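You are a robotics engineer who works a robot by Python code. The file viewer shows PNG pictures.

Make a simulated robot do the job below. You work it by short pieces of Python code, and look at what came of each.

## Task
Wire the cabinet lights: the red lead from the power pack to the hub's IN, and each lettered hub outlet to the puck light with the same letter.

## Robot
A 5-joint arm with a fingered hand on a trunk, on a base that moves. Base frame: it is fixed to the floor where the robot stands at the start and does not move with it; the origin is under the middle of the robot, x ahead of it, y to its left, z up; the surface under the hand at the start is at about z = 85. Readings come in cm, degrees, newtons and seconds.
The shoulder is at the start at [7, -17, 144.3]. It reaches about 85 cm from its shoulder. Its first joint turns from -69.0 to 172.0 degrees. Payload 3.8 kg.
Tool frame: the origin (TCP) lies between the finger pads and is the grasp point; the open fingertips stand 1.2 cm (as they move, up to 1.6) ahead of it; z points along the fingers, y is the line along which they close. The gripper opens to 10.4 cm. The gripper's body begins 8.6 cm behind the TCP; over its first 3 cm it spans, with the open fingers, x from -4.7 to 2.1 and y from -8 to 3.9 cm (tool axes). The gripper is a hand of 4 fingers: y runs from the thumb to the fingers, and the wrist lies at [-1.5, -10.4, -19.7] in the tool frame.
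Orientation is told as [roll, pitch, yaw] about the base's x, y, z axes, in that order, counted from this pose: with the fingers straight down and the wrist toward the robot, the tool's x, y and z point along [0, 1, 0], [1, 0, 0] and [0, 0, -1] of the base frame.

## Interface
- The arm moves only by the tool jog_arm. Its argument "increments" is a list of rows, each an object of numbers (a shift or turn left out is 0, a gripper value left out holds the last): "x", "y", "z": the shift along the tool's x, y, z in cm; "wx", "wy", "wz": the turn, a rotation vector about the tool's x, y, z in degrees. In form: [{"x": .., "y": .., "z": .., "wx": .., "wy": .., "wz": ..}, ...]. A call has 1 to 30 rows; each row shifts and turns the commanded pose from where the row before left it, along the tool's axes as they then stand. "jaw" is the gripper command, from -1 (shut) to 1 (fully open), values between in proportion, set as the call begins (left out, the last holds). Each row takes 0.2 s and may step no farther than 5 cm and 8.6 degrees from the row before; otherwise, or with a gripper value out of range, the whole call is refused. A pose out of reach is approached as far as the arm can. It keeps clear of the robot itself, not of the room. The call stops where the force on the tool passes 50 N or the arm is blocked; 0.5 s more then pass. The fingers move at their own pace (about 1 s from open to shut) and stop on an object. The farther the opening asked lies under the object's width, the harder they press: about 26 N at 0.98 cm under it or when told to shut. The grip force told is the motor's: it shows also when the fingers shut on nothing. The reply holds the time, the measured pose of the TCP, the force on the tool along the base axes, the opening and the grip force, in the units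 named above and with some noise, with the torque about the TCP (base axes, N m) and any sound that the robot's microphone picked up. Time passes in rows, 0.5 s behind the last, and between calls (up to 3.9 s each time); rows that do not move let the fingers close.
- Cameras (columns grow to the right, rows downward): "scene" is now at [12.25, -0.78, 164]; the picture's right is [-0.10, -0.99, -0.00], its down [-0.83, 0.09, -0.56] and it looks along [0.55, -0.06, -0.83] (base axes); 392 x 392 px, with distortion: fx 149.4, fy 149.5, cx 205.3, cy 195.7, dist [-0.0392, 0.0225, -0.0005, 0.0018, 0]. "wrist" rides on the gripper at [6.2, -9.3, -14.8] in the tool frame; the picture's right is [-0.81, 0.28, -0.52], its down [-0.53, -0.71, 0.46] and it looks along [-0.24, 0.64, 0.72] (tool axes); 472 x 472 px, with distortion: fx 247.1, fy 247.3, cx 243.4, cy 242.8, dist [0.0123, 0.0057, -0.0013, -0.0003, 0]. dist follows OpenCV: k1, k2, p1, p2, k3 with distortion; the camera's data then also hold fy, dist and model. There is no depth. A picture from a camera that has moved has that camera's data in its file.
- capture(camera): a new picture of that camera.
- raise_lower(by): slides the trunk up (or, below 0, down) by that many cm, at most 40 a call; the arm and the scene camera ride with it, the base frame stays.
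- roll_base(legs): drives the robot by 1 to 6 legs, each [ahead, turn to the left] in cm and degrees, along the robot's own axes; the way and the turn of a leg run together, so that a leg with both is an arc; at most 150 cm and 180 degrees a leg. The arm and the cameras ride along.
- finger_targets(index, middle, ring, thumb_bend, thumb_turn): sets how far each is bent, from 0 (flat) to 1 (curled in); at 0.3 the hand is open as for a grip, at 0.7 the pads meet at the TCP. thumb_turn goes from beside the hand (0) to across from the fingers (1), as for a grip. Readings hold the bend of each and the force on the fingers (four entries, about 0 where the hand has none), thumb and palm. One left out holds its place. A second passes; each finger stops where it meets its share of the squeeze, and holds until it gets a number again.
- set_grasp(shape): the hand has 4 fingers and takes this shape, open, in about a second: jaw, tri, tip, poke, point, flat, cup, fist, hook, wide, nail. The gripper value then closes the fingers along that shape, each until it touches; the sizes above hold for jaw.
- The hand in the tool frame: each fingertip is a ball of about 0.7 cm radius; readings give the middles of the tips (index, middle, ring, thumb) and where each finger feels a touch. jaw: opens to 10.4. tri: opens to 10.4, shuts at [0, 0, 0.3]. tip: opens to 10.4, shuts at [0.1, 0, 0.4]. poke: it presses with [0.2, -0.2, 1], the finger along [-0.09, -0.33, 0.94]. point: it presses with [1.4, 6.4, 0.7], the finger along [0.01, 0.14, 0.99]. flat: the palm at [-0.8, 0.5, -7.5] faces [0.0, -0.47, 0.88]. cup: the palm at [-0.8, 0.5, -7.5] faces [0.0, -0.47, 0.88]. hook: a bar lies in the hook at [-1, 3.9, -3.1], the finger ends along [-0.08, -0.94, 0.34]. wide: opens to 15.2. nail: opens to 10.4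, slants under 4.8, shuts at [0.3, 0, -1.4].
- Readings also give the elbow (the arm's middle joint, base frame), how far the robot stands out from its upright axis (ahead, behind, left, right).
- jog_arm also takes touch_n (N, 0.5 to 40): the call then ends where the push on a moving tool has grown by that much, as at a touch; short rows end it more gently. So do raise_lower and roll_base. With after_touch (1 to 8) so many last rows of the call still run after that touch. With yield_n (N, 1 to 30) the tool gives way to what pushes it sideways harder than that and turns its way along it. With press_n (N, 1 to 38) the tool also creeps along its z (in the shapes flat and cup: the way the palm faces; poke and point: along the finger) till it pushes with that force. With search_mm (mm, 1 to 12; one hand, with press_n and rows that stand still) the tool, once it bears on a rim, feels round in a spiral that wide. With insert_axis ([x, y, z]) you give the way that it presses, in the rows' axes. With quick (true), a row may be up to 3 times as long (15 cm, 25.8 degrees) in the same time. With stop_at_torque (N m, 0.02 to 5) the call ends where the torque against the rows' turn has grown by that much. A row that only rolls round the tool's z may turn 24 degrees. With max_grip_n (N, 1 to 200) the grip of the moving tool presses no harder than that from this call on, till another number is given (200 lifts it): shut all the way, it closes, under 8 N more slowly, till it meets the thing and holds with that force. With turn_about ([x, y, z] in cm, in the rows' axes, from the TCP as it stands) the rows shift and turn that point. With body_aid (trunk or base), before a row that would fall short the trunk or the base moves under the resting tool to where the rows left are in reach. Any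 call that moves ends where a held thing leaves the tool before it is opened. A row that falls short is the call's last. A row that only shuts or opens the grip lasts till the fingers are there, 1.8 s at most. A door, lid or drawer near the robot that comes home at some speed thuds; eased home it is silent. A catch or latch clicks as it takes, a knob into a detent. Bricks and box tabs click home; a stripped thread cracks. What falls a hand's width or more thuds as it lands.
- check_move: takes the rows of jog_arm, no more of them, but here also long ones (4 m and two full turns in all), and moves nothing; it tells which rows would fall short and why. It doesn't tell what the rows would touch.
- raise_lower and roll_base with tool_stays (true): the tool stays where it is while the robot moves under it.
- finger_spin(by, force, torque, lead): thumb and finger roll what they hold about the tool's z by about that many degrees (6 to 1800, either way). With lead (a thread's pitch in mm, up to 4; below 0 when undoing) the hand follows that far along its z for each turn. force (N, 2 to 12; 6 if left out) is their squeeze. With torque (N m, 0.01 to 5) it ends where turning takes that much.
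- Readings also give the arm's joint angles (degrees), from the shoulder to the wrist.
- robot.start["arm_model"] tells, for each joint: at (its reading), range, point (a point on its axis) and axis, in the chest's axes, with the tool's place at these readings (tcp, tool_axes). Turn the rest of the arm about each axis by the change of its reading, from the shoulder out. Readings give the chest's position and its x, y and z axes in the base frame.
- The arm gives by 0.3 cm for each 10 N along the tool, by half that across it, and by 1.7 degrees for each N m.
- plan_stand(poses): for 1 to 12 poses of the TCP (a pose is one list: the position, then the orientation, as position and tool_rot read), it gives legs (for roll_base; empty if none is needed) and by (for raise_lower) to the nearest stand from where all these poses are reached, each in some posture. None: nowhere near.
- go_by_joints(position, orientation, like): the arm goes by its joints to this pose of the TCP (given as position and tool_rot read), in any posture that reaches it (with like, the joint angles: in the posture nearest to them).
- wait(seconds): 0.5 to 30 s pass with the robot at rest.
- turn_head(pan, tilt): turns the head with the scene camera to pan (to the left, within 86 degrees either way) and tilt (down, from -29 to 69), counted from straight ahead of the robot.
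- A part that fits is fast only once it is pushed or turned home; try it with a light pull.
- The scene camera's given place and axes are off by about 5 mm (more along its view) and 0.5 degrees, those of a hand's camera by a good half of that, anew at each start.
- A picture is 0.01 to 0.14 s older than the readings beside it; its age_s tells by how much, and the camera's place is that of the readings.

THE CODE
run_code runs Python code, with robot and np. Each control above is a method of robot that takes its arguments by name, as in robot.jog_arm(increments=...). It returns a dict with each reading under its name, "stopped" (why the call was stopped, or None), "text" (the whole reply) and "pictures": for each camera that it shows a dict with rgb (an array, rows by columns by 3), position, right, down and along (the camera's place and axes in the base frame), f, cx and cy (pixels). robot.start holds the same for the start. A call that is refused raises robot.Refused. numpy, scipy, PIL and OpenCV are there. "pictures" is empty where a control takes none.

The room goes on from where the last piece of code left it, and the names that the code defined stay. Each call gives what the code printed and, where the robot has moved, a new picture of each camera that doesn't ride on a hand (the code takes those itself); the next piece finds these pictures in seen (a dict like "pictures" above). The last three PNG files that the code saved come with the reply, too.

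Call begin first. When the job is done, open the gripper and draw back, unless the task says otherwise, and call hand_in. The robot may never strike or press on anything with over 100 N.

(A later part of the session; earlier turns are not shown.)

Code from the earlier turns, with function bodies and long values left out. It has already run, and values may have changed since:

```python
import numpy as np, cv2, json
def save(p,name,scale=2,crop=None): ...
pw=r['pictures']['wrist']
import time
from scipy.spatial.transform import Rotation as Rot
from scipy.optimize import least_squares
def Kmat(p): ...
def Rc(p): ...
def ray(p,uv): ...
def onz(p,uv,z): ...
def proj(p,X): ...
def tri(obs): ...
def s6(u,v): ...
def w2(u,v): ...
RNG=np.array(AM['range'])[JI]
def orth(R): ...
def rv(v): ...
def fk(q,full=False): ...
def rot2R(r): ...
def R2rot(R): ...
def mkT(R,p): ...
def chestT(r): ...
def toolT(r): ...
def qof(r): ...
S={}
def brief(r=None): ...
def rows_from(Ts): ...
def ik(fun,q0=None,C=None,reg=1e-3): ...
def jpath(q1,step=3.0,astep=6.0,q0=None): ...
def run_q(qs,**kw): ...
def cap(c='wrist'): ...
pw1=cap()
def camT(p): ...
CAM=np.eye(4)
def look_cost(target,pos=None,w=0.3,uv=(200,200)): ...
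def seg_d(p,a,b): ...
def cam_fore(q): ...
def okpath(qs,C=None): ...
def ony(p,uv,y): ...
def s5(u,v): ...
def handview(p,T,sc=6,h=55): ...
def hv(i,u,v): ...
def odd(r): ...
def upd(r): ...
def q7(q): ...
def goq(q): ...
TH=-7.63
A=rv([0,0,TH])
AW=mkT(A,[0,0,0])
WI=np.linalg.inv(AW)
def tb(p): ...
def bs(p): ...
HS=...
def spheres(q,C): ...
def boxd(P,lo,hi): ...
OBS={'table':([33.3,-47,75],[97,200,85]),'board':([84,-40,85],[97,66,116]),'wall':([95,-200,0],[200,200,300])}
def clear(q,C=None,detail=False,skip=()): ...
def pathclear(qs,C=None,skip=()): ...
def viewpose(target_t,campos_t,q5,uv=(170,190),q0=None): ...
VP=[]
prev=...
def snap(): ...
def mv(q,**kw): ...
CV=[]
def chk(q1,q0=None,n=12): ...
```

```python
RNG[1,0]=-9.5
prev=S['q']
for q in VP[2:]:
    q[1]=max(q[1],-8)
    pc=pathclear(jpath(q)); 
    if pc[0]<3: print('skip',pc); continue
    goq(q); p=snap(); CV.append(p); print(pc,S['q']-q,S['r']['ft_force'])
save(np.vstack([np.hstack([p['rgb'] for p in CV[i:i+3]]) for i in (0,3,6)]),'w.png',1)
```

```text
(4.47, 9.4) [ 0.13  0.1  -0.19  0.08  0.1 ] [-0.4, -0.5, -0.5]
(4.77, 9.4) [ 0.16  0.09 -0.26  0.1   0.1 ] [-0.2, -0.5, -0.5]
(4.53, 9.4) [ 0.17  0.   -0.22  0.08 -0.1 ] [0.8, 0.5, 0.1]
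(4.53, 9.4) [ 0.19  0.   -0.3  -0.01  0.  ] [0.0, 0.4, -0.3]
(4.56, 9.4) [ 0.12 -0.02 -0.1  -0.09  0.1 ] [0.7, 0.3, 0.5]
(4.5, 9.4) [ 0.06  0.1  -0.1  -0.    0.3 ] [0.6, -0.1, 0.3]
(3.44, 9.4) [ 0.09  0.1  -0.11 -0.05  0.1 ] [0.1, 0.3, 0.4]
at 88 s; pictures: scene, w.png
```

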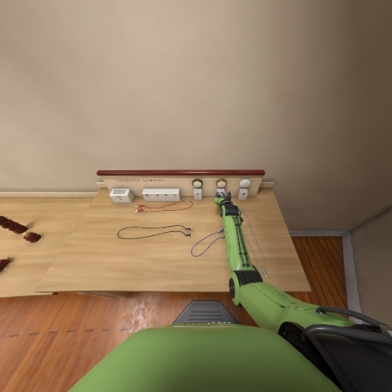

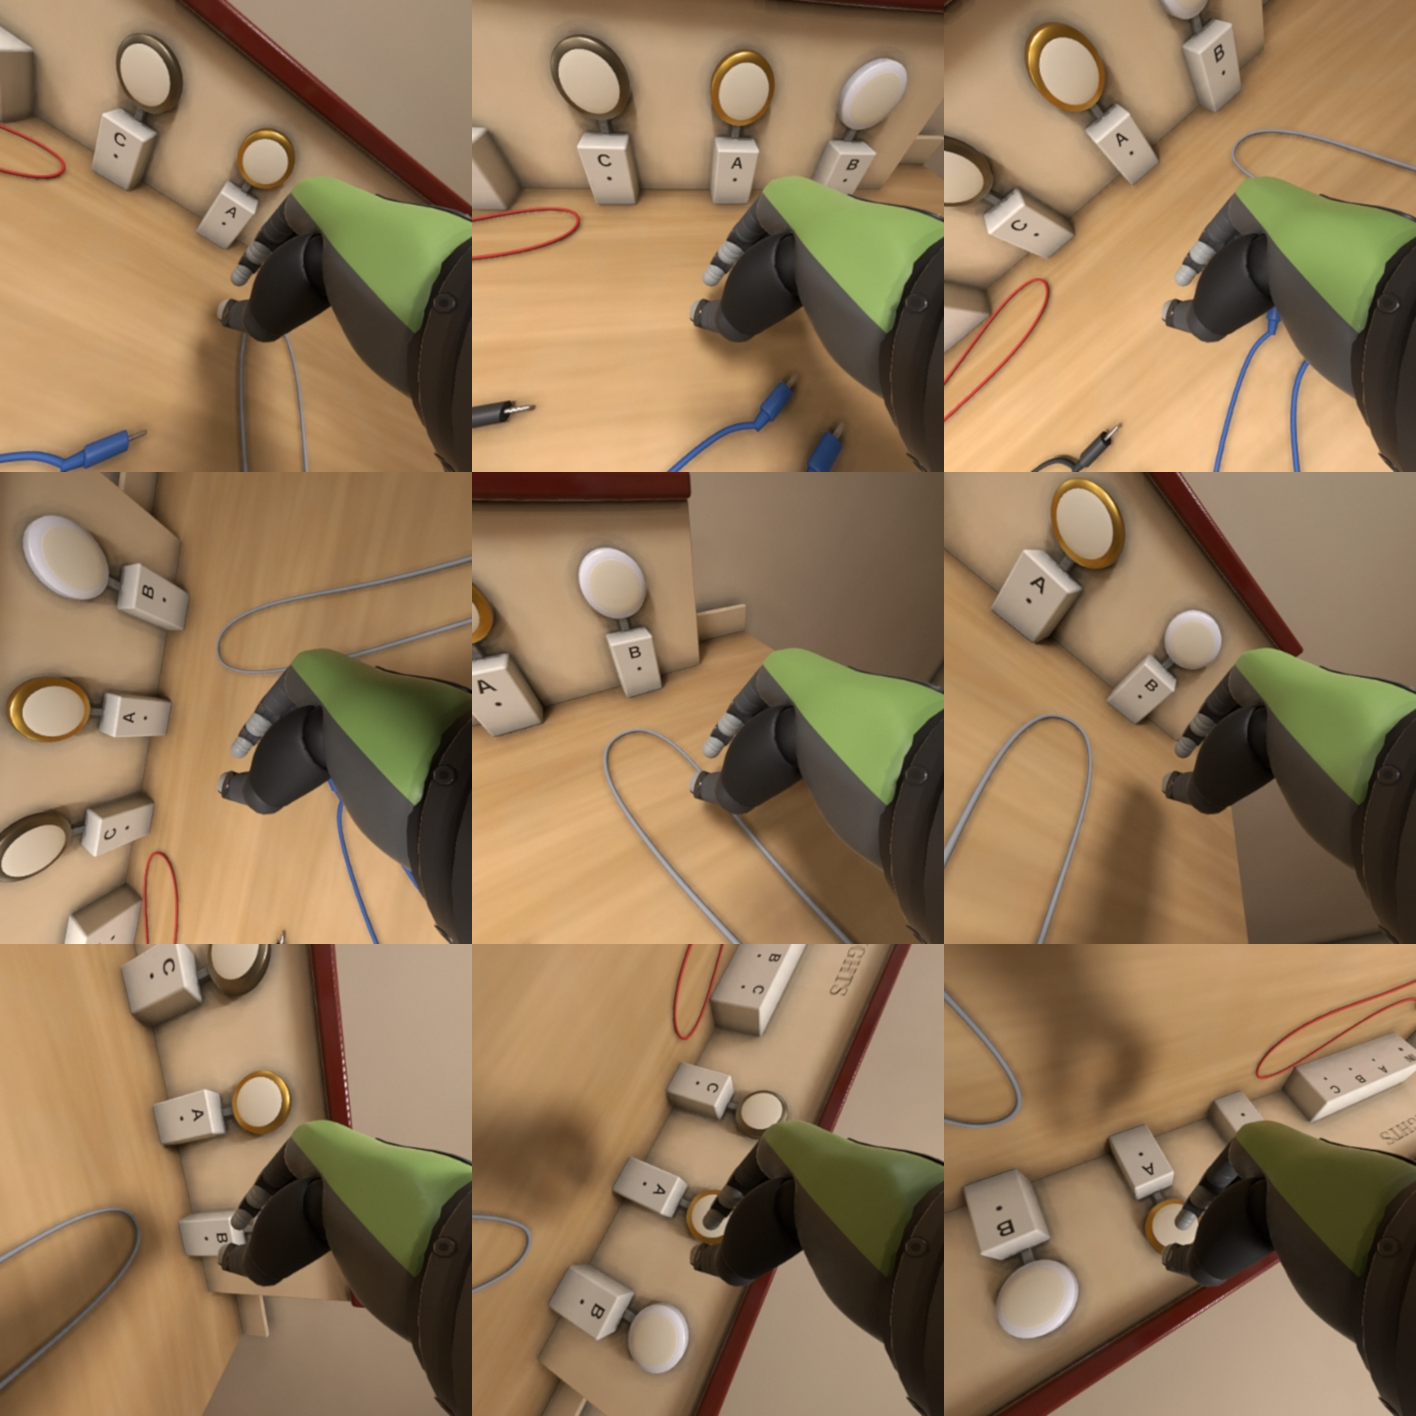

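```python
def blob(p,uv,h=5,it=3):
    g=p['rgb'].astype(float).mean(axis=2); u,v=uv
    for _ in range(it):
        iu,iv=int(round(u)),int(round(v)); W=g[max(iv-h,0):iv+h+1,max(iu-h,0):iu+h+1]
        yy,xx=np.mgrid[max(iv-h,0):max(iv-h,0)+W.shape[0],max(iu-h,0):max(iu-h,0)+W.shape[1]]
        bg=np.percentile(W,65); w=np.clip(bg-W-0.15*(bg-W.min()),0,None)*(np.hypot(xx-u,yy-v)<=h)
        u,v=(w*xx).sum()/w.sum(),(w*yy).sum()/w.sum()
    return np.array([u,v])
raw=[dict(lC=(116,156),lA=(225,225)),dict(lC=(609,178),lA=(735,179),lB=(845,180)),dict(lC=(1036,234),lA=(1131,153),lB=(1223,73)),
dict(lB=(164,600),lA=(145,717),lC=(127,828)),dict(lA=(495,707),lB=(639,669)),dict(lA=(1029,601),lB=(1140,697)),dict(lC=(151,976),lA=(181,1118),lB=(206,1238)),
dict(hB=(759,955),hC=(743,987),lC=(698,1087),lA=(645,1184),lB=(582,1301)),dict(hA=(1374,1059),hB=(1351,1068),hC=(1325,1078),lC=(1243,1114),lA=(1141,1154),lB=(998,1208))]
OB=[]
for i,d in enumerate(raw):
    for n,(u,v) in d.items(): OB.append((CV[i],n,blob(CV[i],(u-472*(i%3),v-472*(i//3)),4)))
OB0=[(pw1,n,blob(pw1,w2(*a),3)) for n,a in dict(hA=(85,130),hB=(150,180),hC=(208,227),lC=(359,334),lA=(484,432)).items()]
for n in ['lC','lA','lB']:
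    X,e=tri([(p,uv) for p,m,uv in OB if m==n]); print(n,tb(X),np.array(e).ravel())
def corr(p,x):
    Tc=camT(p)@mkT(rv(x[3:6]),x[:3]); return dict(p,position=Tc[:3,3],right=Tc[:3,0],down=Tc[:3,1],along=Tc[:3,2])
def ba(OB,names,X0):
    def res(x):
        out=[proj(corr(p,x),x[6+3*names.index(n):9+3*names.index(n)])-uv for p,n,uv in OB]
        return np.r_[np.concatenate(out)/0.3,x[:3]/0.3,x[3:6]/0.4]
    s=least_squares(res,np.r_[np.zeros(6),np.ravel(X0)]); cov=np.linalg.inv(s.jac.T@s.jac)
    return s.x,np.sqrt(np.diag(cov)),s.fun[:-6].reshape(-1,2)*0.3
names=['lC','lA','lB','hC','hB']
O=[o for o in OB if o[1] in names]
x,sd,e=ba(O,names,[tri([(p,uv) for p,m,uv in O if m==n])[0] for n in names])
print(x[:6],sd[:6]); print(tb(x[6:].reshape(-1,3)),sd[6:]); print(e.T, e.std())
for p in CV: print((np.linalg.inv(p['T'])@camT(p))[:3,3], (np.linalg.inv(p['C']@fk(p['q']))@camT(p))[:3,3])
print([(n,proj(corr(p,x),x[6+3*names.index(n):9+3*names.index(n)])-uv) for p,n,uv in OB0 if n in names])
```

```text
lC [88.86  6.32 87.54] [ 2.4 -0.9 -1.1  1.3  2.7  2.8  4.8 -1.1  5.4  6.   3.4 -0.7  2.2  0.2]
lA [87.21 -9.87 88.59] [ 2.2 -0.3  0.8  0.9  3.3  3.3  5.7  1.2  8.   1.3  6.3  0.2  3.7 -0.3  4.9 -1.8  6.9 -0.8]
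lB [ 86.69 -25.05  88.93] [ 2.1  0.5  3.3  3.5  6.1  2.3  4.9  1.1  4.3 -1.2  3.4 -1.6  5.6 -1.6 10.4 -1.3]
[ 0.22 -0.41  0.82 -0.54  0.29 -0.2 ] [0.08 0.06 0.11 0.09 0.13 0.08]
[[ 87.42   5.04  88.5 ]
 [ 87.53 -10.07  88.43]
 [ 87.44 -25.24  88.49]
 [ 86.39  19.86  88.51]
 [ 86.26  25.1   88.6 ]] [0.16 0.04 0.12 0.15 0.01 0.11 0.17 0.05 0.1  0.4  0.37 0.24 0.44 0.47 0.26]
[[ 0.32  0.23 -0.26 -0.38 -0.3  -0.38 -0.35 -0.01  0.12  0.01  0.09  0.49  0.55  0.01  0.16 -0.2  -0.19 -0.38 -0.25 -0.29 -0.25 -0.73 -0.85  0.09  0.11  0.94
   0.61  0.92]
 [ 0.33  0.14 -0.27 -0.18 -0.11 -0.1   0.07  0.02 -0.56 -0.29 -0.25  0.55  0.4  -1.08 -0.75  0.58  0.57 -0.43 -0.15 -0.18 -0.42  0.39  0.77  0.32  0.37 -0.05
   0.09  0.11]] 0.4254442409105249
[  6.47  -9.43 -14.78] [  6.46  -9.45 -14.82]
[  6.21  -9.22 -14.78] [  6.3   -9.47 -14.73]
[  6.27  -9.43 -14.82] [  6.21  -9.48 -14.74]
[  6.23  -9.45 -14.74] [  6.2   -9.46 -14.73]
[  6.29  -9.44 -14.79] [  6.27  -9.46 -14.74]
[  6.27  -9.46 -14.72] [  6.36  -9.49 -14.76]
[  6.26  -9.3  -15.13] [  6.3   -9.43 -15.04]
[  6.29  -9.1  -14.79] [  6.28  -9.07 -14.83]
[  6.4   -9.27 -14.82] [  6.32  -9.22 -14.86]
[('hB', array([3.07, 0.32])), ('hC', array([ 2.25, -0.5 ])), ('lC', array([ 1.13, -1.16])), ('lA', array([ 1.15, -1.12]))]
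at 88 s; pictures: none, as the robot has not moved
```

```python
def withcam(p,Tc,fs=1.0): return dict(p,position=Tc[:3,3],right=Tc[:3,0],down=Tc[:3,1],along=Tc[:3,2],f=247.1*fs,fy=247.3*fs)
def ba2(O,names,X0,mode,ffree=False):
    def pose(p): return p['T'] if mode=='T' else p['C']@fk(p['q'])
    Ps=[pose(p) for p,_,_ in O]
    def res(x):
        Cc=CAM@mkT(rv(x[3:6]),x[:3])
        out=[proj(withcam(p,T@Cc,1+x[6]/100),x[7+3*names.index(n):10+3*names.index(n)])-uv for (p,n,uv),T in zip(O,Ps)]
        return np.r_[np.concatenate(out)/0.3,x[:3]/0.6,x[3:6]/0.6,x[6]/(1 if ffree else 0.001)]
    s=least_squares(res,np.r_[np.zeros(7),np.ravel(X0)]); cov=np.linalg.inv(s.jac.T@s.jac)
    return s.x,np.sqrt(np.diag(cov)),s.fun[:-7].reshape(-1,2)*0.3
X0=x[6:]
for mode in ['T','fk']:
  for ff in [False,True]:
    x2,sd,e=ba2(O,names,X0,mode,ff); print(mode,x2[:7],sd[:7],e.std()); print(tb(x2[7:].reshape(-1,3)).ravel(), (CAM@mkT(rv(x2[3:6]),x2[:3]))[:3,3])
rs=[robot.wait(seconds=0.5) for _ in range(6)]
for r in rs: print(r['position'],r['tool_rot'],r['joint angles'],r['chest position'],r['chest axes'][0])
for _ in range(3): p=cap(); print(p['position'],p['along']*100)
```

```text
T [ 0.83 -0.05  0.22 -0.15 -0.14 -0.07  0.  ] [0.08 0.06 0.12 0.09 0.13 0.08 0.  ] 0.24858883575996907
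[ 86.75   4.8   89.01  86.55 -10.24  89.14  86.56 -25.21  89.14  86.25  20.4   88.69  86.5   26.34  88.53] [  5.74  -8.91 -15.07]
T [ 0.82 -0.06  0.14 -0.17 -0.12 -0.07  0.28] [0.09 0.06 0.2  0.1  0.14 0.08 0.52] 0.24783739272637687
[ 86.74   4.79  89.01  86.54 -10.24  89.15  86.56 -25.22  89.14  86.23  20.37  88.7   86.49  26.3   88.55] [  5.77  -8.96 -15.13]
fk [ 0.54 -0.03  0.48 -0.15  0.23  0.01  0.  ] [0.09 0.06 0.12 0.09 0.14 0.08 0.  ] 0.20900234153652336
[ 86.82   4.65  88.99  86.92 -10.28  88.92  86.76 -25.23  89.01  85.83  19.53  88.98  85.89  25.06  88.96] [  5.9   -8.84 -14.73]
fk [ 0.53 -0.04  0.43 -0.16  0.25  0.01  0.15] [0.09 0.06 0.2  0.1  0.14 0.08 0.51] 0.20899538589401626
[ 86.82   4.65  89.    86.92 -10.28  88.92  86.76 -25.23  89.01  85.83  19.52  88.99  85.88  25.04  88.96] [  5.92  -8.87 -14.76]
[76.91, -22.57, 100.88] [-82.1, 40.8, 63.1] [19.2, -7.9, 0.0, 71.3, 0.0, -29.4, -129.9] [10.0, -1.42, 144.25] [0.9911, -0.1334, 0.0]
[76.91, -22.57, 100.87] [-82.1, 40.8, 63.1] [19.2, -7.9, 0.0, 71.3, 0.0, -29.4, -129.9] [10.0, -1.42, 144.25] [0.9911, -0.1334, 0.0]
[76.91, -22.57, 100.87] [-82.1, 40.8, 63.1] [19.2, -7.9, 0.0, 71.3, 0.0, -29.4, -129.9] [10.0, -1.42, 144.25] [0.9911, -0.1334, 0.0]
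[76.91, -22.57, 100.87] [-82.1, 40.8, 63.1] [19.2, -7.9, 0.0, 71.3, 0.0, -29.4, -129.9] [10.0, -1.42, 144.25] [0.9911, -0.1334, 0.0]
[76.91, -22.57, 100.87] [-82.1, 40.8, 63.1] [19.2, -7.9, 0.0, 71.3, 0.0, -29.4, -129.9] [10.0, -1.42, 144.25] [0.9911, -0.1334, 0.0]
[76.91, -22.57, 100.87] [-82.1, 40.8, 63.1] [19.2, -7.9, 0.0, 71.3, 0.0, -29.4, -129.9] [10.0, -1.42, 144.25] [0.9911, -0.1334, 0.0]
[ 58.6  -24.3  103.67] [ 93.3   17.78 -31.29]
[ 58.6  -24.3  103.67] [ 93.3   17.78 -31.29]
[ 58.6  -24.3  103.67] [ 93.3   17.78 -31.29]
at 91 s; pictures: scene
```

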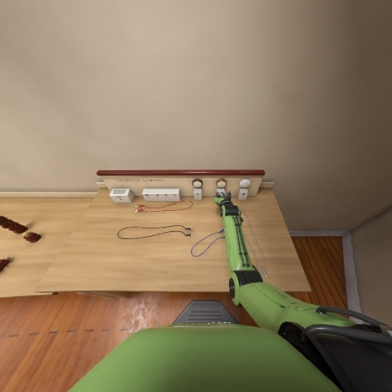

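```python
def d6(Ta,Tb):
    return np.r_[Tb[:3,3]-Ta[:3,3],Rot.from_matrix(Tb[:3,:3]@Ta[:3,:3].T).as_rotvec(degrees=True)]
Cm=mkT(orth(np.mean([p['C'][:3,:3] for p in CV],axis=0)),np.mean([p['C'][:3,3] for p in CV],axis=0))
for p in CV: print(d6(Cm,p['C']),d6(Cm@fk(p['q']),p['T']), d6(Cm@fk(p['q'])@CAM,camT(p)))
def ba3(O,names,X0,pose,pn=0.0):
    Ps=[pose(p) for p,_,_ in O]
    def res(x):
        Cc=CAM@mkT(rv(x[3:6]),x[:3])
        out=[proj(withcam(p,T@Cc),x[6+3*names.index(n):9+3*names.index(n)])-uv for (p,n,uv),T in zip(O,Ps)]
        return np.r_[np.concatenate(out)/0.25,x[:3]/0.6,x[3:6]/0.6]
    s=least_squares(res,np.r_[np.zeros(6),np.ravel(X0)]); cov=np.linalg.inv(s.jac.T@s.jac)
    return s.x,np.sqrt(np.diag(cov)),s.fun[:-6].reshape(-1,2)*0.25
for nm,pose in dict(fkm=lambda p:Cm@fk(p['q']),T=lambda p:p['T'],fk=lambda p:p['C']@fk(p['q']),mix=lambda p:mkT(orth(p['T'][:3,:3]+(Cm@fk(p['q']))[:3,:3]),(p['T'][:3,3]+(Cm@fk(p['q']))[:3,3])/2)).items():
    x2,sd,e=ba3(O,names,X0,pose); print(nm,x2[:6],round(e.std(),3),tb(x2[6:].reshape(-1,3)).ravel(), (CAM@mkT(rv(x2[3:6]),x2[:3]))[:3,3])
```

```text
[-0.  0.  0. -0. -0. -0.] [-0.05 -0.02  0.01 -0.07  0.12  0.01] [-0.13  0.04  0.01  0.14 -0.12 -0.06]
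[-0.  0.  0. -0. -0. -0.] [-0.16  0.19 -0.01 -0.06 -0.04 -0.07] [-0.17 -0.01 -0.12  0.14 -0.12  0.01]
[-0.  0.  0. -0. -0. -0.] [-0.05  0.07 -0.09 -0.06  0.08  0.05] [-0.22  0.11 -0.13 -0.06 -0.05  0.  ]
[ 0.01  0.    0.   -0.    0.    0.  ] [-0.01  0.02 -0.03 -0.05  0.03  0.05] [-0.12  0.24 -0.09 -0.04  0.06 -0.06]
[ 0.01  0.    0.   -0.    0.    0.  ] [-0.02  0.01 -0.06 -0.02  0.07 -0.05] [-0.17  0.03 -0.15  0.02 -0.03 -0.05]
[-0.   -0.01  0.    0.   -0.   -0.  ] [-0.02  0.09  0.02 -0.01 -0.04 -0.02] [-0.17 -0.07 -0.06  0.09 -0.06  0.02]
[-0.   -0.01  0.    0.   -0.   -0.  ] [-0.09 -0.08 -0.08  0.02 -0.07 -0.04] [-0.14 -0.02  0.28  0.1  -0.02 -0.02]
[-0.   -0.01  0.    0.   -0.   -0.  ] [-0.01  0.05  0.02  0.09  0.03  0.01] [ 0.19  0.2   0.11  0.07  0.05 -0.02]
[-0.  0.  0. -0. -0. -0.] [ 0.01  0.1   0.04 -0.07 -0.02  0.  ] [ 0.01  0.17  0.04  0.03 -0.02 -0.04]
fkm [ 0.54 -0.04  0.48 -0.16  0.23  0.  ] 0.209 [ 86.82   4.65  88.99  86.93 -10.28  88.92  86.77 -25.23  89.01  85.85  19.55  88.97  85.9   25.08  88.94] [  5.9   -8.84 -14.73]
T [ 0.84 -0.05  0.22 -0.15 -0.15 -0.07] 0.248 [ 86.75   4.8   89.01  86.55 -10.24  89.14  86.56 -25.21  89.14  86.26  20.42  88.68  86.52  26.36  88.51] [  5.73  -8.91 -15.07]
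fk [ 0.54 -0.04  0.48 -0.16  0.23  0.01] 0.209 [ 86.83   4.65  88.99  86.93 -10.28  88.91  86.77 -25.23  89.01  85.84  19.54  88.98  85.89  25.06  88.95] [  5.9   -8.84 -14.73]
mix [ 0.69 -0.04  0.35 -0.15  0.04 -0.03] 0.134 [ 86.78   4.72  89.    86.73 -10.26  89.03  86.66 -25.22  89.08  86.04  19.97  88.83  86.19  25.7   88.74] [  5.82  -8.88 -14.9 ]
at 91 s; pictures: none, as the robot has not moved
```

```python
CAM0=CAM.copy(); CAM=CAM0@mkT(rv(x2[3:6]),x2[:3])
def mixT(T,C,q):
    F=C@fk(q); return mkT(orth(T[:3,:3]+F[:3,:3]),(T[:3,3]+F[:3,3])/2)
def snap(w=0.6):
    r=upd(robot.wait(seconds=w)); p=cap(); p['T0']=S['T'].copy(); p['q']=S['q'].copy(); p['C']=S['C'].copy(); p['tips']=np.array(r['fingertips'])
    p['T']=WI@mixT(S['T'],S['C'],S['q']); p['F']=r.get('mean force')
    return withcam(p,p['T']@CAM)          # camera in the TABLE frame
def scene():
    p=cap('scene'); p=dict(p,position=tb(p['position']),right=tb(p['right']),down=tb(p['down']),along=tb(p['along'])); return p
CVt=[]
for p in CV:
    pp=dict(p,T0=p['T'],T=WI@mixT(p['T'],p['C'],p['q'])); CVt.append(withcam(pp,pp['T']@CAM))
def m9(i,u,v): return CVt[i],(u-472*(i%3),v-472*(i//3))
print('board right edge bottom',tri([m9(4,699,663),m9(1,883,186),m9(3,180,540),m9(6,212,1290),m9(7,540,1358)]))
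print('rail right end low',tri([m9(4,690,497),m9(5,1302,650),m9(6,355,1305)]))
print('lA top-left front',tri([m9(1,715,151),m9(3,113,735),m9(2,1093,135),m9(5,1020,555)]))
print('hub right top front',tri([m9(7,760,1015),m9(8,1313,1102)]))
print('hub right top back',tri([m9(7,762,1035),m9(8,1314,1120),m9(0,33,50)]))
print('puck A',tri([m9(0,265,161),m9(1,743,91),m9(2,1067,71),m9(3,49,710),m9(6,260,1102)]))
LEGS=np.array([[37.5,-42.3],[38.2,73.0],[38.2,82.]])
def chest_at(b): return AW@mkT(rv([0,0,b[2]]),[b[0],b[1],b[3]])
def cur_b():
    M=WI@S['C']; return np.array([M[0,3],M[1,3],np.degrees(np.arctan2(M[1,0],M[0,0])),M[2,3]])
def baseclear(b):
    R=rv([0,0,b[2]])[:2,:2]; L=(LEGS-b[:2])@R
    d=np.maximum(np.abs(L)-[27.2,30.9],0); leg=(np.linalg.norm(d,axis=1)+np.minimum((np.abs(L)-[27.2,30.9]).max(axis=1),0)).min()-3
    col=np.array([[-1,16],[-1,-16],[-20,16],[-20,-16]])@R.T+b[:2]
    return leg,33.3-col[:,0].max()
print(cur_b(),baseclear(cur_b()))
```

```text
board right edge bottom (array([ 89.95, -34.87,  85.77]), [array([-0.7, -0.9]), array([-1.1,  0.5]), array([-1. , -0.1]), array([-1.4,  0.8]), array([-0.9,  1.9])])
rail right end low (array([ 86.62, -33.46, 105.84]), [array([ -4.2, -10. ]), array([-8.1,  5.6]), array([3.2, 4.1])])
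lA top-left front (array([87.6 , -7.81, 92.34]), [array([ 1.6, -0.9]), array([0.3, 0.1]), array([2.1, 6.9]), array([ 5.6, -2.8])])
hub right top front (array([92.8 , 23.22, 89.16]), [array([-4.2, -1.5]), array([2.2, 3.5])])
hub right top back (array([88.14, 15.19, 93.63]), [array([-0.7, -0.5]), array([0.2, 1.3]), array([-0.5,  0.4])])
puck A (array([ 89.12, -10.23,  98.18]), [array([ 0.2, -0.9]), array([-0.4, -1. ]), array([ 0.6, -0.5]), array([3.2, 0.1]), array([ 0.7, -0.1])])
[ 10.1   -0.08  -0.04 144.25] (np.float64(8.305454280860912), np.float64(24.189993986125987))
at 91 s; pictures: none, as the robot has not moved
```

```python
OBS={'table':([33.3,-47,75],[97,200,85]),'board':([88,-37,85],[97,68,106]),'rail':([85,-38,104],[97,69,110]),'hub':([85.8,15,85],[90,43,93.2]),'pack':([82.5,50,85],[90,65,94]),
 'lC':([86.6,2.3,85],[90,7.1,93]),'lA':([86.6,-12.7,85],[90,-7.9,93]),'lB':([86.6,-27.7,85],[90,-22.8,93]),'wall':([95,-200,0],[200,200,300])}
QT=np.array([12,0,125,-95,0.])
qm=np.array([12,0,100,-55,-120.]); print(pathclear(jpath(qm)),pathclear(jpath(np.array([12,0,110,-70,0.]),q0=qm)))
goq(qm); goq(np.array([12,0,110,-70,0.])); goq(QT); brief()
upd(robot.roll_base(legs=[[-4,0],[0,90]])); brief(); print(cur_b())
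```

```text
(5.55, 8.8) (10.44, 8.2)
t 96.8 pos [58.14, -23.48, 111.72] rot [0.0, -5.2, -7.8] F [-0.7, -0.5, -0.6] open 1.47 ff 0.1 q [ 11.9   0.1 125.1 -94.8   0.2] base [9.69, -1.79, -7.6] cz 144.25 stop None []
t 101.6 pos [28.12, 47.23, 111.59] rot [-0.1, -5.0, 82.5] F [0.7, 0.2, 0.2] open 1.47 ff 0.1 q [ 12.    0.  125.  -94.9  -0.1] base [6.6, -0.57, 82.4] cz 144.18 stop None []
[  6.12  -0.05  90.02 144.18]
at 102 s; pictures: scene
```

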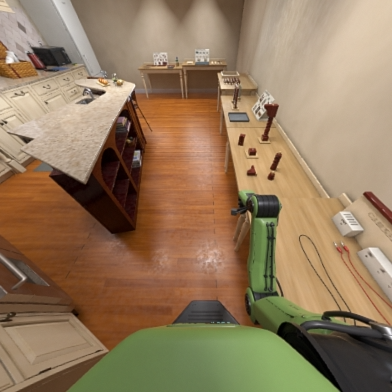

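```python
ps3=scene()
q=np.array([35,-5,25,-100,0.]); print(pathclear(jpath(q)),(WI@S['C']@fk(q))[:3,3],clear(q,detail=True))
goq(q); pb=snap(); save(pb,'w.png',2); save(ps3,'s.png',5,(180,120,340,300))
```

```text
(12.64, 8.7) [16.03 34.85 87.02] {'table': (13.22, 11), 'board': (63.0, 21), 'rail': (59.43, 21), 'hub': (64.14, 19), 'pack': (60.21, 19), 'lC': (68.35, 21), 'lA': (73.9, 26), 'lB': (80.18, 25), 'wall': (67.93, 25)}
at 106 s; pictures: scene, w.png, s.png
```

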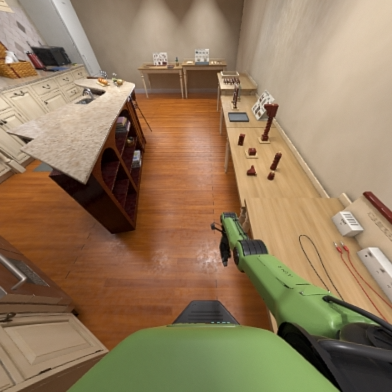

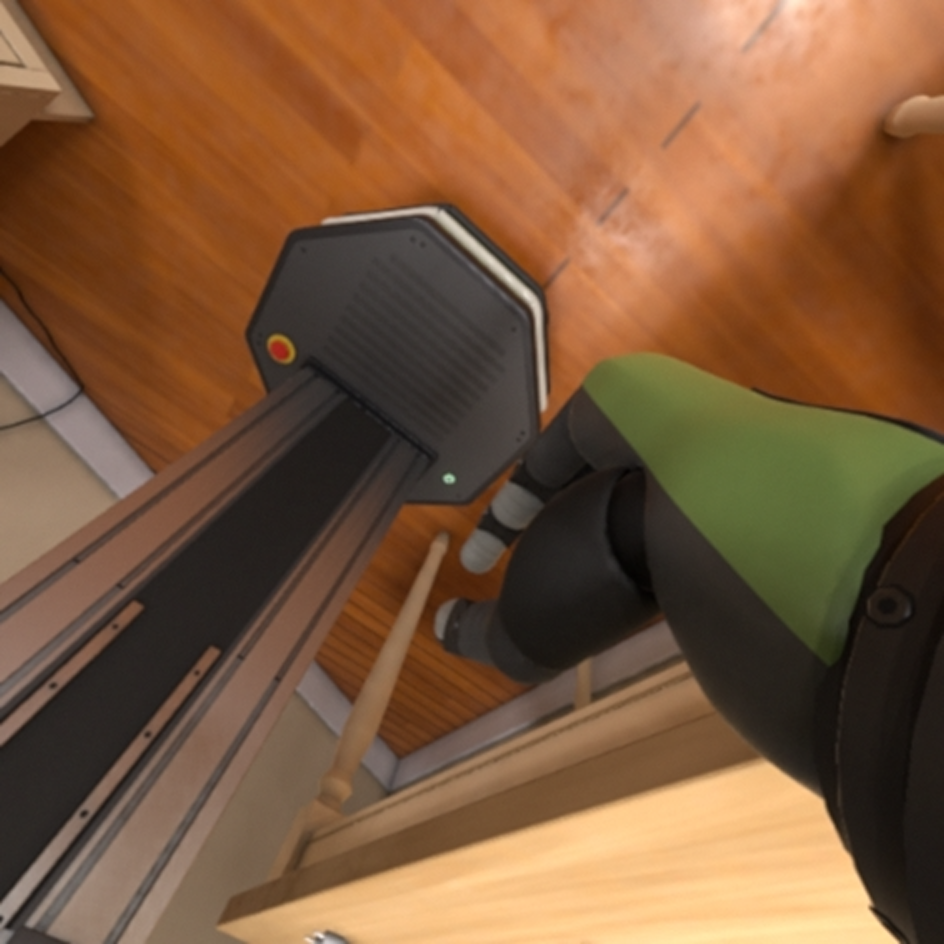

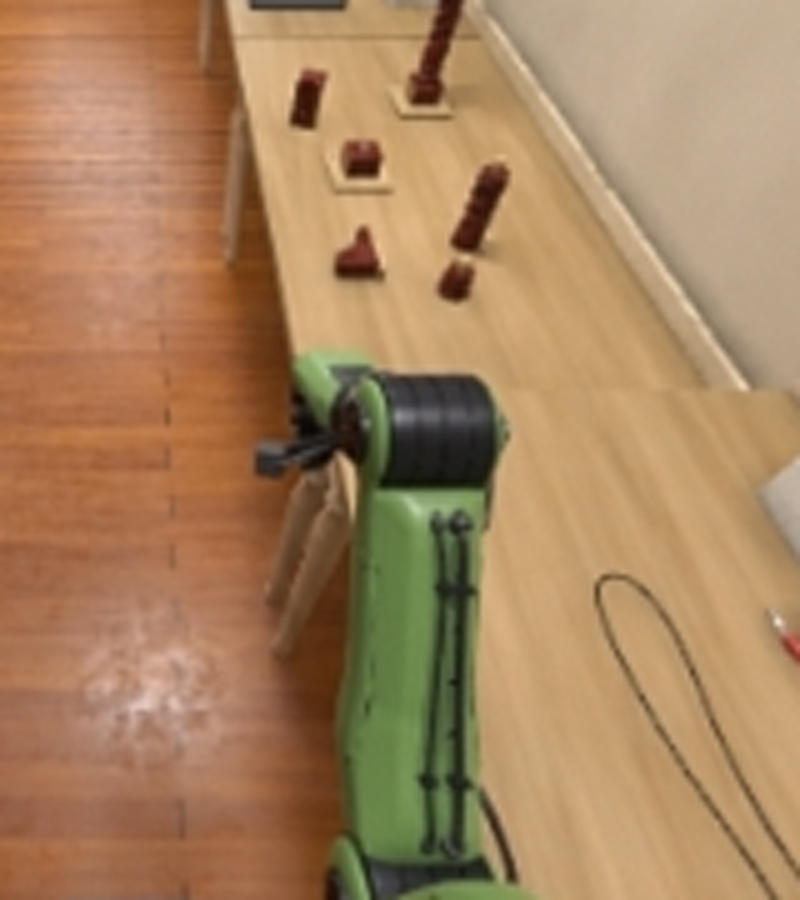

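```python
b=cur_b()
for z in (10,20):
    print(z,[np.round(onz(pb,w2(*a),z)[:2]-b[:2],0) for a in [(447,203),(546,290),(540,440),(468,503),(292,230),(247,335)]])
print(onz(pb,w2(893,124),0),onz(pb,w2(441,538),0),onz(ps3,(180+282/5,120+652/5),0),onz(ps3,(180+272/5,120+597/5),0))
print([onz(ps3,(180+a/5,120+c/5),85) for a,c in [(455,295),(360,275),(470,248),(600,388)]])
LEGS=np.array([[37.5,-42.3],[37.5,73.0],[37.5,84.]])
def baseclear(b):
    R=rv([0,0,b[2]])[:2,:2]
    leg=np.linalg.norm(LEGS-b[:2],axis=1).min()-33.5-2
    col=np.array([[-1,16],[-1,-16],[-20,16],[-20,-16]])@R.T+b[:2]
    return leg,33.3-col[:,0].max()
def pdir(t): return np.array([np.cos(np.radians(t)),0,np.sin(np.radians(t))])
G0=np.array([0.03,-0.07,0.4])
def relu(x): return max(0.,x)
def soft(b,q,skip=(0,1,12,13),cl=1.0,jm=6):
    C=chest_at(b); leg,col=baseclear(b); P,R=spheres(q,C)
    need=np.r_[np.full(16,cl),np.full(5,2.5),np.full(6,5.)]; pen=[]
    for n,(lo,hi) in OBS.items():
        d=boxd(P,lo,hi)-R-need
        for i in skip: d[i]=9
        pen.append(relu(-d.min()))
    return np.r_[3*np.array(pen),2*relu(3-leg),2*relu(9-col),2*relu(b[0]-23),2*relu(7.5-cam_fore(q)),np.maximum(0,RNG[:,0]+[jm,3,jm+15,jm,jm]-q),np.maximum(0,q-RNG[:,1]+jm),2*relu(b[3]-147),2*relu(124-b[3])]
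def pick_R(hd,t):
    p=np.array([np.cos(np.radians(hd)),np.sin(np.radians(hd)),0]); z=np.array([0,0,1.]); c,s=np.cos(np.radians(t)),np.sin(np.radians(t))
    return np.array([c*p+s*z,np.cross(p,z),s*p-c*z]).T
def plan_pick(pos,hd,t=35,b0=None,tries=None,wb=0.02):
    b0=cur_b() if b0 is None else np.array(b0,float); Rg=pick_R(hd,t); out=[]
    def res(x):
        T=WI@chest_at(x[:4])@fk(x[4:])
        return np.r_[10*((T@np.r_[G0,1])[:3]-pos),3*Rot.from_matrix(Rg.T@T[:3,:3]).as_rotvec(degrees=True),soft(x[:4],x[4:]),wb*(x[:4]-b0)*[1,1,1,.3],0.01*x[5]]
    for h0,q4,q5 in tries or [(h,q4,q5) for h in (-40,20,70) for q4,q5 in ((-50,45),(-100,-130),(-100,170))]:
        x0=np.r_[12,pos[1]-(pos[0]-12)*np.tan(np.radians(np.clip(h0,-40,40)))+17,h0,135,30,5,60,q4,q5]
        s=least_squares(res,x0,max_nfev=60); out.append((s.cost,s.x))
    out.sort(key=lambda a:a[0]); return out
def plan_ins(hole,t=35,L=1.5,b0=None,wb=0.02,wroll=0.01):
    b0=cur_b() if b0 is None else np.array(b0,float); p=pdir(t)
    def res(x):
        T=WI@chest_at(x[:4])@fk(x[4:])
        return np.r_[10*((T@np.r_[G0+L*p,1])[:3]-hole),200*(T[:3,:3]@p-[1,0,0]),soft(x[:4],x[4:],skip=(0,12),jm=10),wb*(x[:4]-b0)*[1,1,1,.3],0.03*x[5],wroll*np.degrees(np.arcsin(T[2,1]))]
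    s=least_squares(res,np.r_[15,hole[1]+15,0,130,40,0,50,-60,60],max_nfev=100); return s.cost,s.x
def rep(c,x):
    T=WI@chest_at(x[:4])@fk(x[4:]); print('cost %.2f'%c,'b',x[:4],'q',x[4:],'roll %.0f'%np.degrees(np.arcsin(T[2,1])),'base',np.round(baseclear(x[:4]),1),{k:v for k,v in clear(x[4:],chest_at(x[:4]),True,skip=(0,12)).items() if v[0]<3})
t0=time.time()
for n,h in dict(pack=[82.5,57,89],IN=[85.8,38,89],hA=[85.8,31,89],hC=[85.8,20,89],lC=[86.7,4.7,89],lA=[86.7,-10.3,89],lB=[86.7,-25.2,89]).items():
    print(n,end=' '); rep(*plan_ins(h,b0=[15,h[1]+15,0,135]))
for c,x in plan_pick([76.5,42.2,85.6],90,b0=[12,40,0,135])[:4]: rep(c,x)
print(time.time()-t0)
```

```text
10 [array([-11.,  25.]), array([10., 26.]), array([29.,  3.]), array([ 28., -21.]), array([-31.,   3.]), array([-30., -21.])]
20 [array([-9., 27.]), array([10., 28.]), array([26.,  8.]), array([ 25., -13.]), array([-27.,   8.]), array([-26., -14.])]
[39.81 72.14  0.  ] [ 38.77 -44.03   0.  ] [40.49 72.2   0.  ] [39.84 85.03  0.  ]
[array([56.95, 96.71, 85.  ]), array([ 43.08, 101.23,  85.  ]), array([ 62.62, 107.87,  85.  ]), array([72.04, 78.12, 85.  ])]
pack cost 0.16 b [ -0.44  66.47   6.93 124.  ] q [ 62.2    3.55  27.   -62.03 117.12] roll -43 base [ 3.  32.8] {'table': (2.5, 8), 'pack': (1.49, 1)}
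IN cost 0.46 b [  5.84  51.1    2.06 129.31] q [ 57.09   1.3   27.   -56.78 113.97] roll -42 base [ 3.  27.9] {'table': (2.52, 8), 'rail': (2.24, 20), 'hub': (1.51, 1)}
hA cost 0.44 b [ 10.11  45.94   1.26 133.08] q [ 43.76   1.88  46.01 -62.45 112.83] roll -41 base [ 3.  23.8] {'table': (2.58, 8), 'rail': (2.24, 20), 'hub': (1.51, 1)}
hC cost 0.44 b [ 15.43  38.54  -0.84 133.42] q [ 32.77   2.94  65.43 -70.78 110.13] roll -39 base [ 5.4 18.6] {'table': (2.7, 8), 'rail': (2.24, 20), 'hub': (1.51, 1)}
lC cost 5.65 b [ 15.46  23.24  -0.82 133.4 ] q [ 34.31   2.91  62.68 -69.38 110.15] roll -39 base [18.9 18.6] {'table': (2.68, 8), 'board': (2.88, 1), 'rail': (1.47, 20), 'lC': (1.52, 1)}
lA cost 5.65 b [ 15.46   8.25  -0.83 133.39] q [ 34.31   2.91  62.7  -69.4  110.14] roll -39 base [19.6 18.6] {'table': (2.68, 8), 'board': (2.88, 1), 'rail': (1.47, 20), 'lA': (1.52, 1)}
lB cost 5.65 b [ 15.46  -6.66  -0.82 133.4 ] q [ 34.31   2.91  62.68 -69.39 110.15] roll -39 base [ 6.4 18.6] {'table': (2.68, 8), 'board': (2.88, 1), 'rail': (1.47, 20), 'lB': (1.51, 1)}
cost 0.30 b [ 17.23  15.95  29.74 126.78] q [ 19.6   -6.52  86.84 -57.7   41.2 ] roll 0 base [25.  9.] {'table': (1.24, 1)}
cost 0.30 b [ 17.23  15.95  29.74 126.78] q [ 19.6   -6.52  86.84 -57.7   41.2 ] roll 0 base [25.  9.] {'table': (1.24, 1)}
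cost 0.30 b [ 17.23  15.95  29.74 126.78] q [ 19.6   -6.52  86.84 -57.7   41.2 ] roll 0 base [25.  9.] {'table': (1.24, 1)}
cost 0.30 b [ 17.23  15.95  29.74 126.78] q [ 19.6   -6.52  86.84 -57.7   41.2 ] roll 0 base [25.  9.] {'table': (1.24, 1)}
11.264022827148438
at 106 s; pictures: none, as the robot has not moved
```

```python
LEGS=np.array([[38.5,-43.5],[39.5,72.2],[39.5,85.]])
OBS['nb']=([40,93,85],[97,200,125])
def wrap(a): return (a+180)%360-180
def base_plan(b0,b1):
    d=np.array(b1[:2])-b0[:2]; L=np.linalg.norm(d)
    if L<0.7: return [[0,wrap(b1[2]-b0[2])]]
    a=np.degrees(np.arctan2(d[1],d[0])); opts=[]
    for s,h in ((1,a),(-1,wrap(a+180))):
        opts.append((abs(wrap(h-b0[2]))+abs(wrap(b1[2]-h))+(200 if abs(h)>125 else 0),[[0,wrap(h-b0[2])],[s*L,0],[0,wrap(b1[2]-h)]]))
    return min(opts,key=lambda o:o[0])[1]
def leg_end(b,leg,s=1.0):
    L,a=leg[0]*s,np.radians(leg[1]*s); h=np.radians(b[2]); ch=L*(np.sinc(a/2/np.pi))
    return np.array([b[0]+ch*np.cos(h+a/2),b[1]+ch*np.sin(h+a/2),b[2]+np.degrees(a),b[3]])
def legs_check(legs,b=None,q=None):
    b=cur_b() if b is None else b; q=S['q'] if q is None else q; m=[99,99,99]
    for leg in legs:
        for s in np.linspace(0,1,13):
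            bb=leg_end(b,leg,s); m=np.minimum(m,[*baseclear(bb),clear(q,chest_at(bb))])
        b=bb
    return m,b
def base_go(b1,legs=None):
    legs=legs or base_plan(cur_b(),b1); legs=[[float(a),float(c)] for a,c in legs if abs(a)>0.2 or abs(c)>0.2]
    m,be=legs_check(legs); print('legs',np.round(legs,1).tolist(),'clear',m)
    assert m[0]>1.5 and m[1]>6 and m[2]>3,'too close'
    if legs: r=upd(robot.roll_base(legs=legs)); print('b',cur_b(),r['stopped'])
def trunk(z):
    dz=z-cur_b()[3]; b=cur_b(); b[3]=z; assert clear(S['q'],chest_at(b))>2,'too low'
    if abs(dz)>0.15: upd(robot.raise_lower(by=float(dz)))
goq(np.array([25,0,70,-95,0.])); goq(QT)
for c,x in plan_pick([76.5,42.2,85.6],90,t=40,b0=[14,20,30,135],tries=[(30,-50,45)]): rep(c,x)
xp=x
base_go(xp[:3]); brief()
ps4=scene(); save(ps4,'s.png',4,(100,100,340,300))
```

```text
cost 0.10 b [ 16.37  10.15  33.21 125.62] q [ 23.67  -6.5   80.52 -52.28  46.81] roll 0 base [22.5  9. ] {'table': (0.88, 8)}
legs [[0.0, -45.3], [14.5, 0.0], [0.0, -11.5]] clear [18.73  6.38 14.41]
b [ 16.35  10.33  33.96 144.27] None
t 114.8 pos [69.75, 16.62, 111.64] rot [0.0, -4.8, 26.4] F [0.1, 0.1, 0.0] open 1.47 ff 0.2 q [ 11.9   0.  125.  -95.1   0.1] base [17.46, 8.25, 26.1] cz 144.27 stop None []
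at 115 s; pictures: scene, s.png
```

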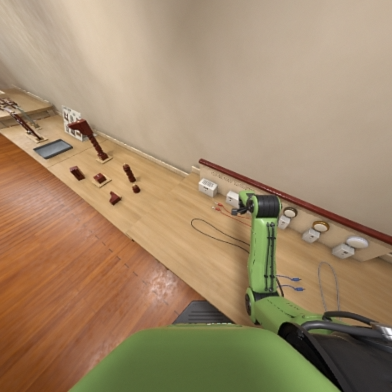

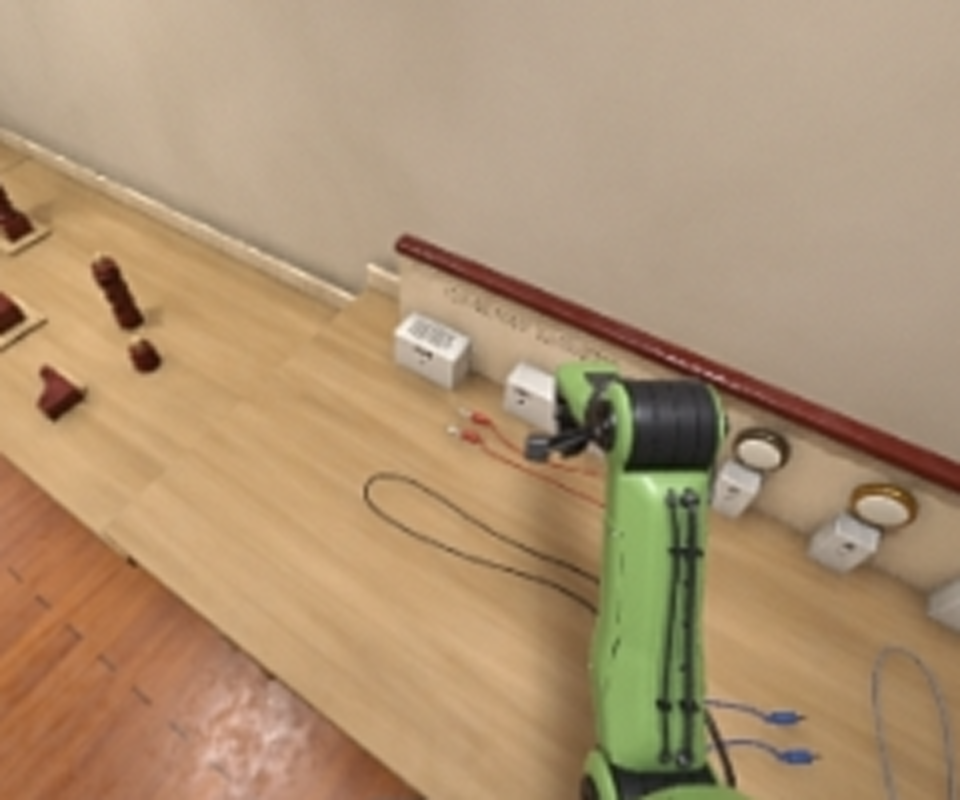

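```python
def viewpose(tg,cp,q5,uv=(170,190),q0=None,cl=4):
    f=look_cost(bs(tg),bs(cp),0.5,uv); q0=np.array(S['q'] if q0 is None else q0,float).copy()
    def res(x):
        q=np.r_[x,q5]; return np.r_[f(S['C']@fk(q))*[.3,.3,.3,1,1,1],5*max(0,cl-clear(q)),3*max(0,7.5-cam_fore(q))]
    lo=RNG[:4,0]+[2,1,15,2]; hi=RNG[:4,1]-2
    s=least_squares(res,np.clip(q0[:4],lo+.1,hi-.1),bounds=(lo,hi)); return np.r_[s.x,q5]
def safe_goq(q,cl=2.5):
    pc=pathclear(jpath(np.array(q,float))); assert pc[0]>cl and pc[1]>6.5,pc
    return goq(q)
trunk(130); brief()
RV=[]
for tg,cp,q5 in [([80,45,87],[62,40,108],10),([82,42,88],[62,35,104],45),([82,35,88],[64,28,108],85),([82,48,88],[64,42,106],-40)]:
    q=viewpose(tg,cp,q5); print(q,(WI@S['C']@fk(q)@CAM)[:3,3],pathclear(jpath(q))); safe_goq(q); RV.append(snap())
def mosaic(ps,name='w.png',n=2,sc=1.5):
    ims=[p['rgb'] if isinstance(p,dict) else p for p in ps]
    while len(ims)%n: ims.append(np.zeros_like(ims[0]))
    save(np.vstack([np.hstack(ims[i:i+n]) for i in range(0,len(ims),n)]),name,sc)
mosaic(RV)
```

```text
t 117.1 pos [69.54, 16.5, 97.36] rot [0.0, -4.9, 26.3] F [-0.6, -0.8, 0.0] open 1.47 ff 0.0 q [ 12.    0.1 125.1 -95.2   0.1] base [17.46, 8.25, 26.1] cz 129.95 stop None []
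[ 28.87  -3.02  87.6  -82.77  10.  ] [ 65.68  34.83 107.86] (5.54, 8.8)
[ 26.19  -2.27  87.46 -83.05  45.  ] [ 68.92  34.94 107.62] (3.57, 8.9)
[  7.82  -1.94 110.23 -80.86  85.  ] [ 64.97  26.46 108.03] (3.36, 8.9)
[ 28.07  -5.11  93.24 -67.16 -40.  ] [ 63.72  31.75 106.44] (3.67, 8.4)
at 127 s; pictures: scene, w.png
```

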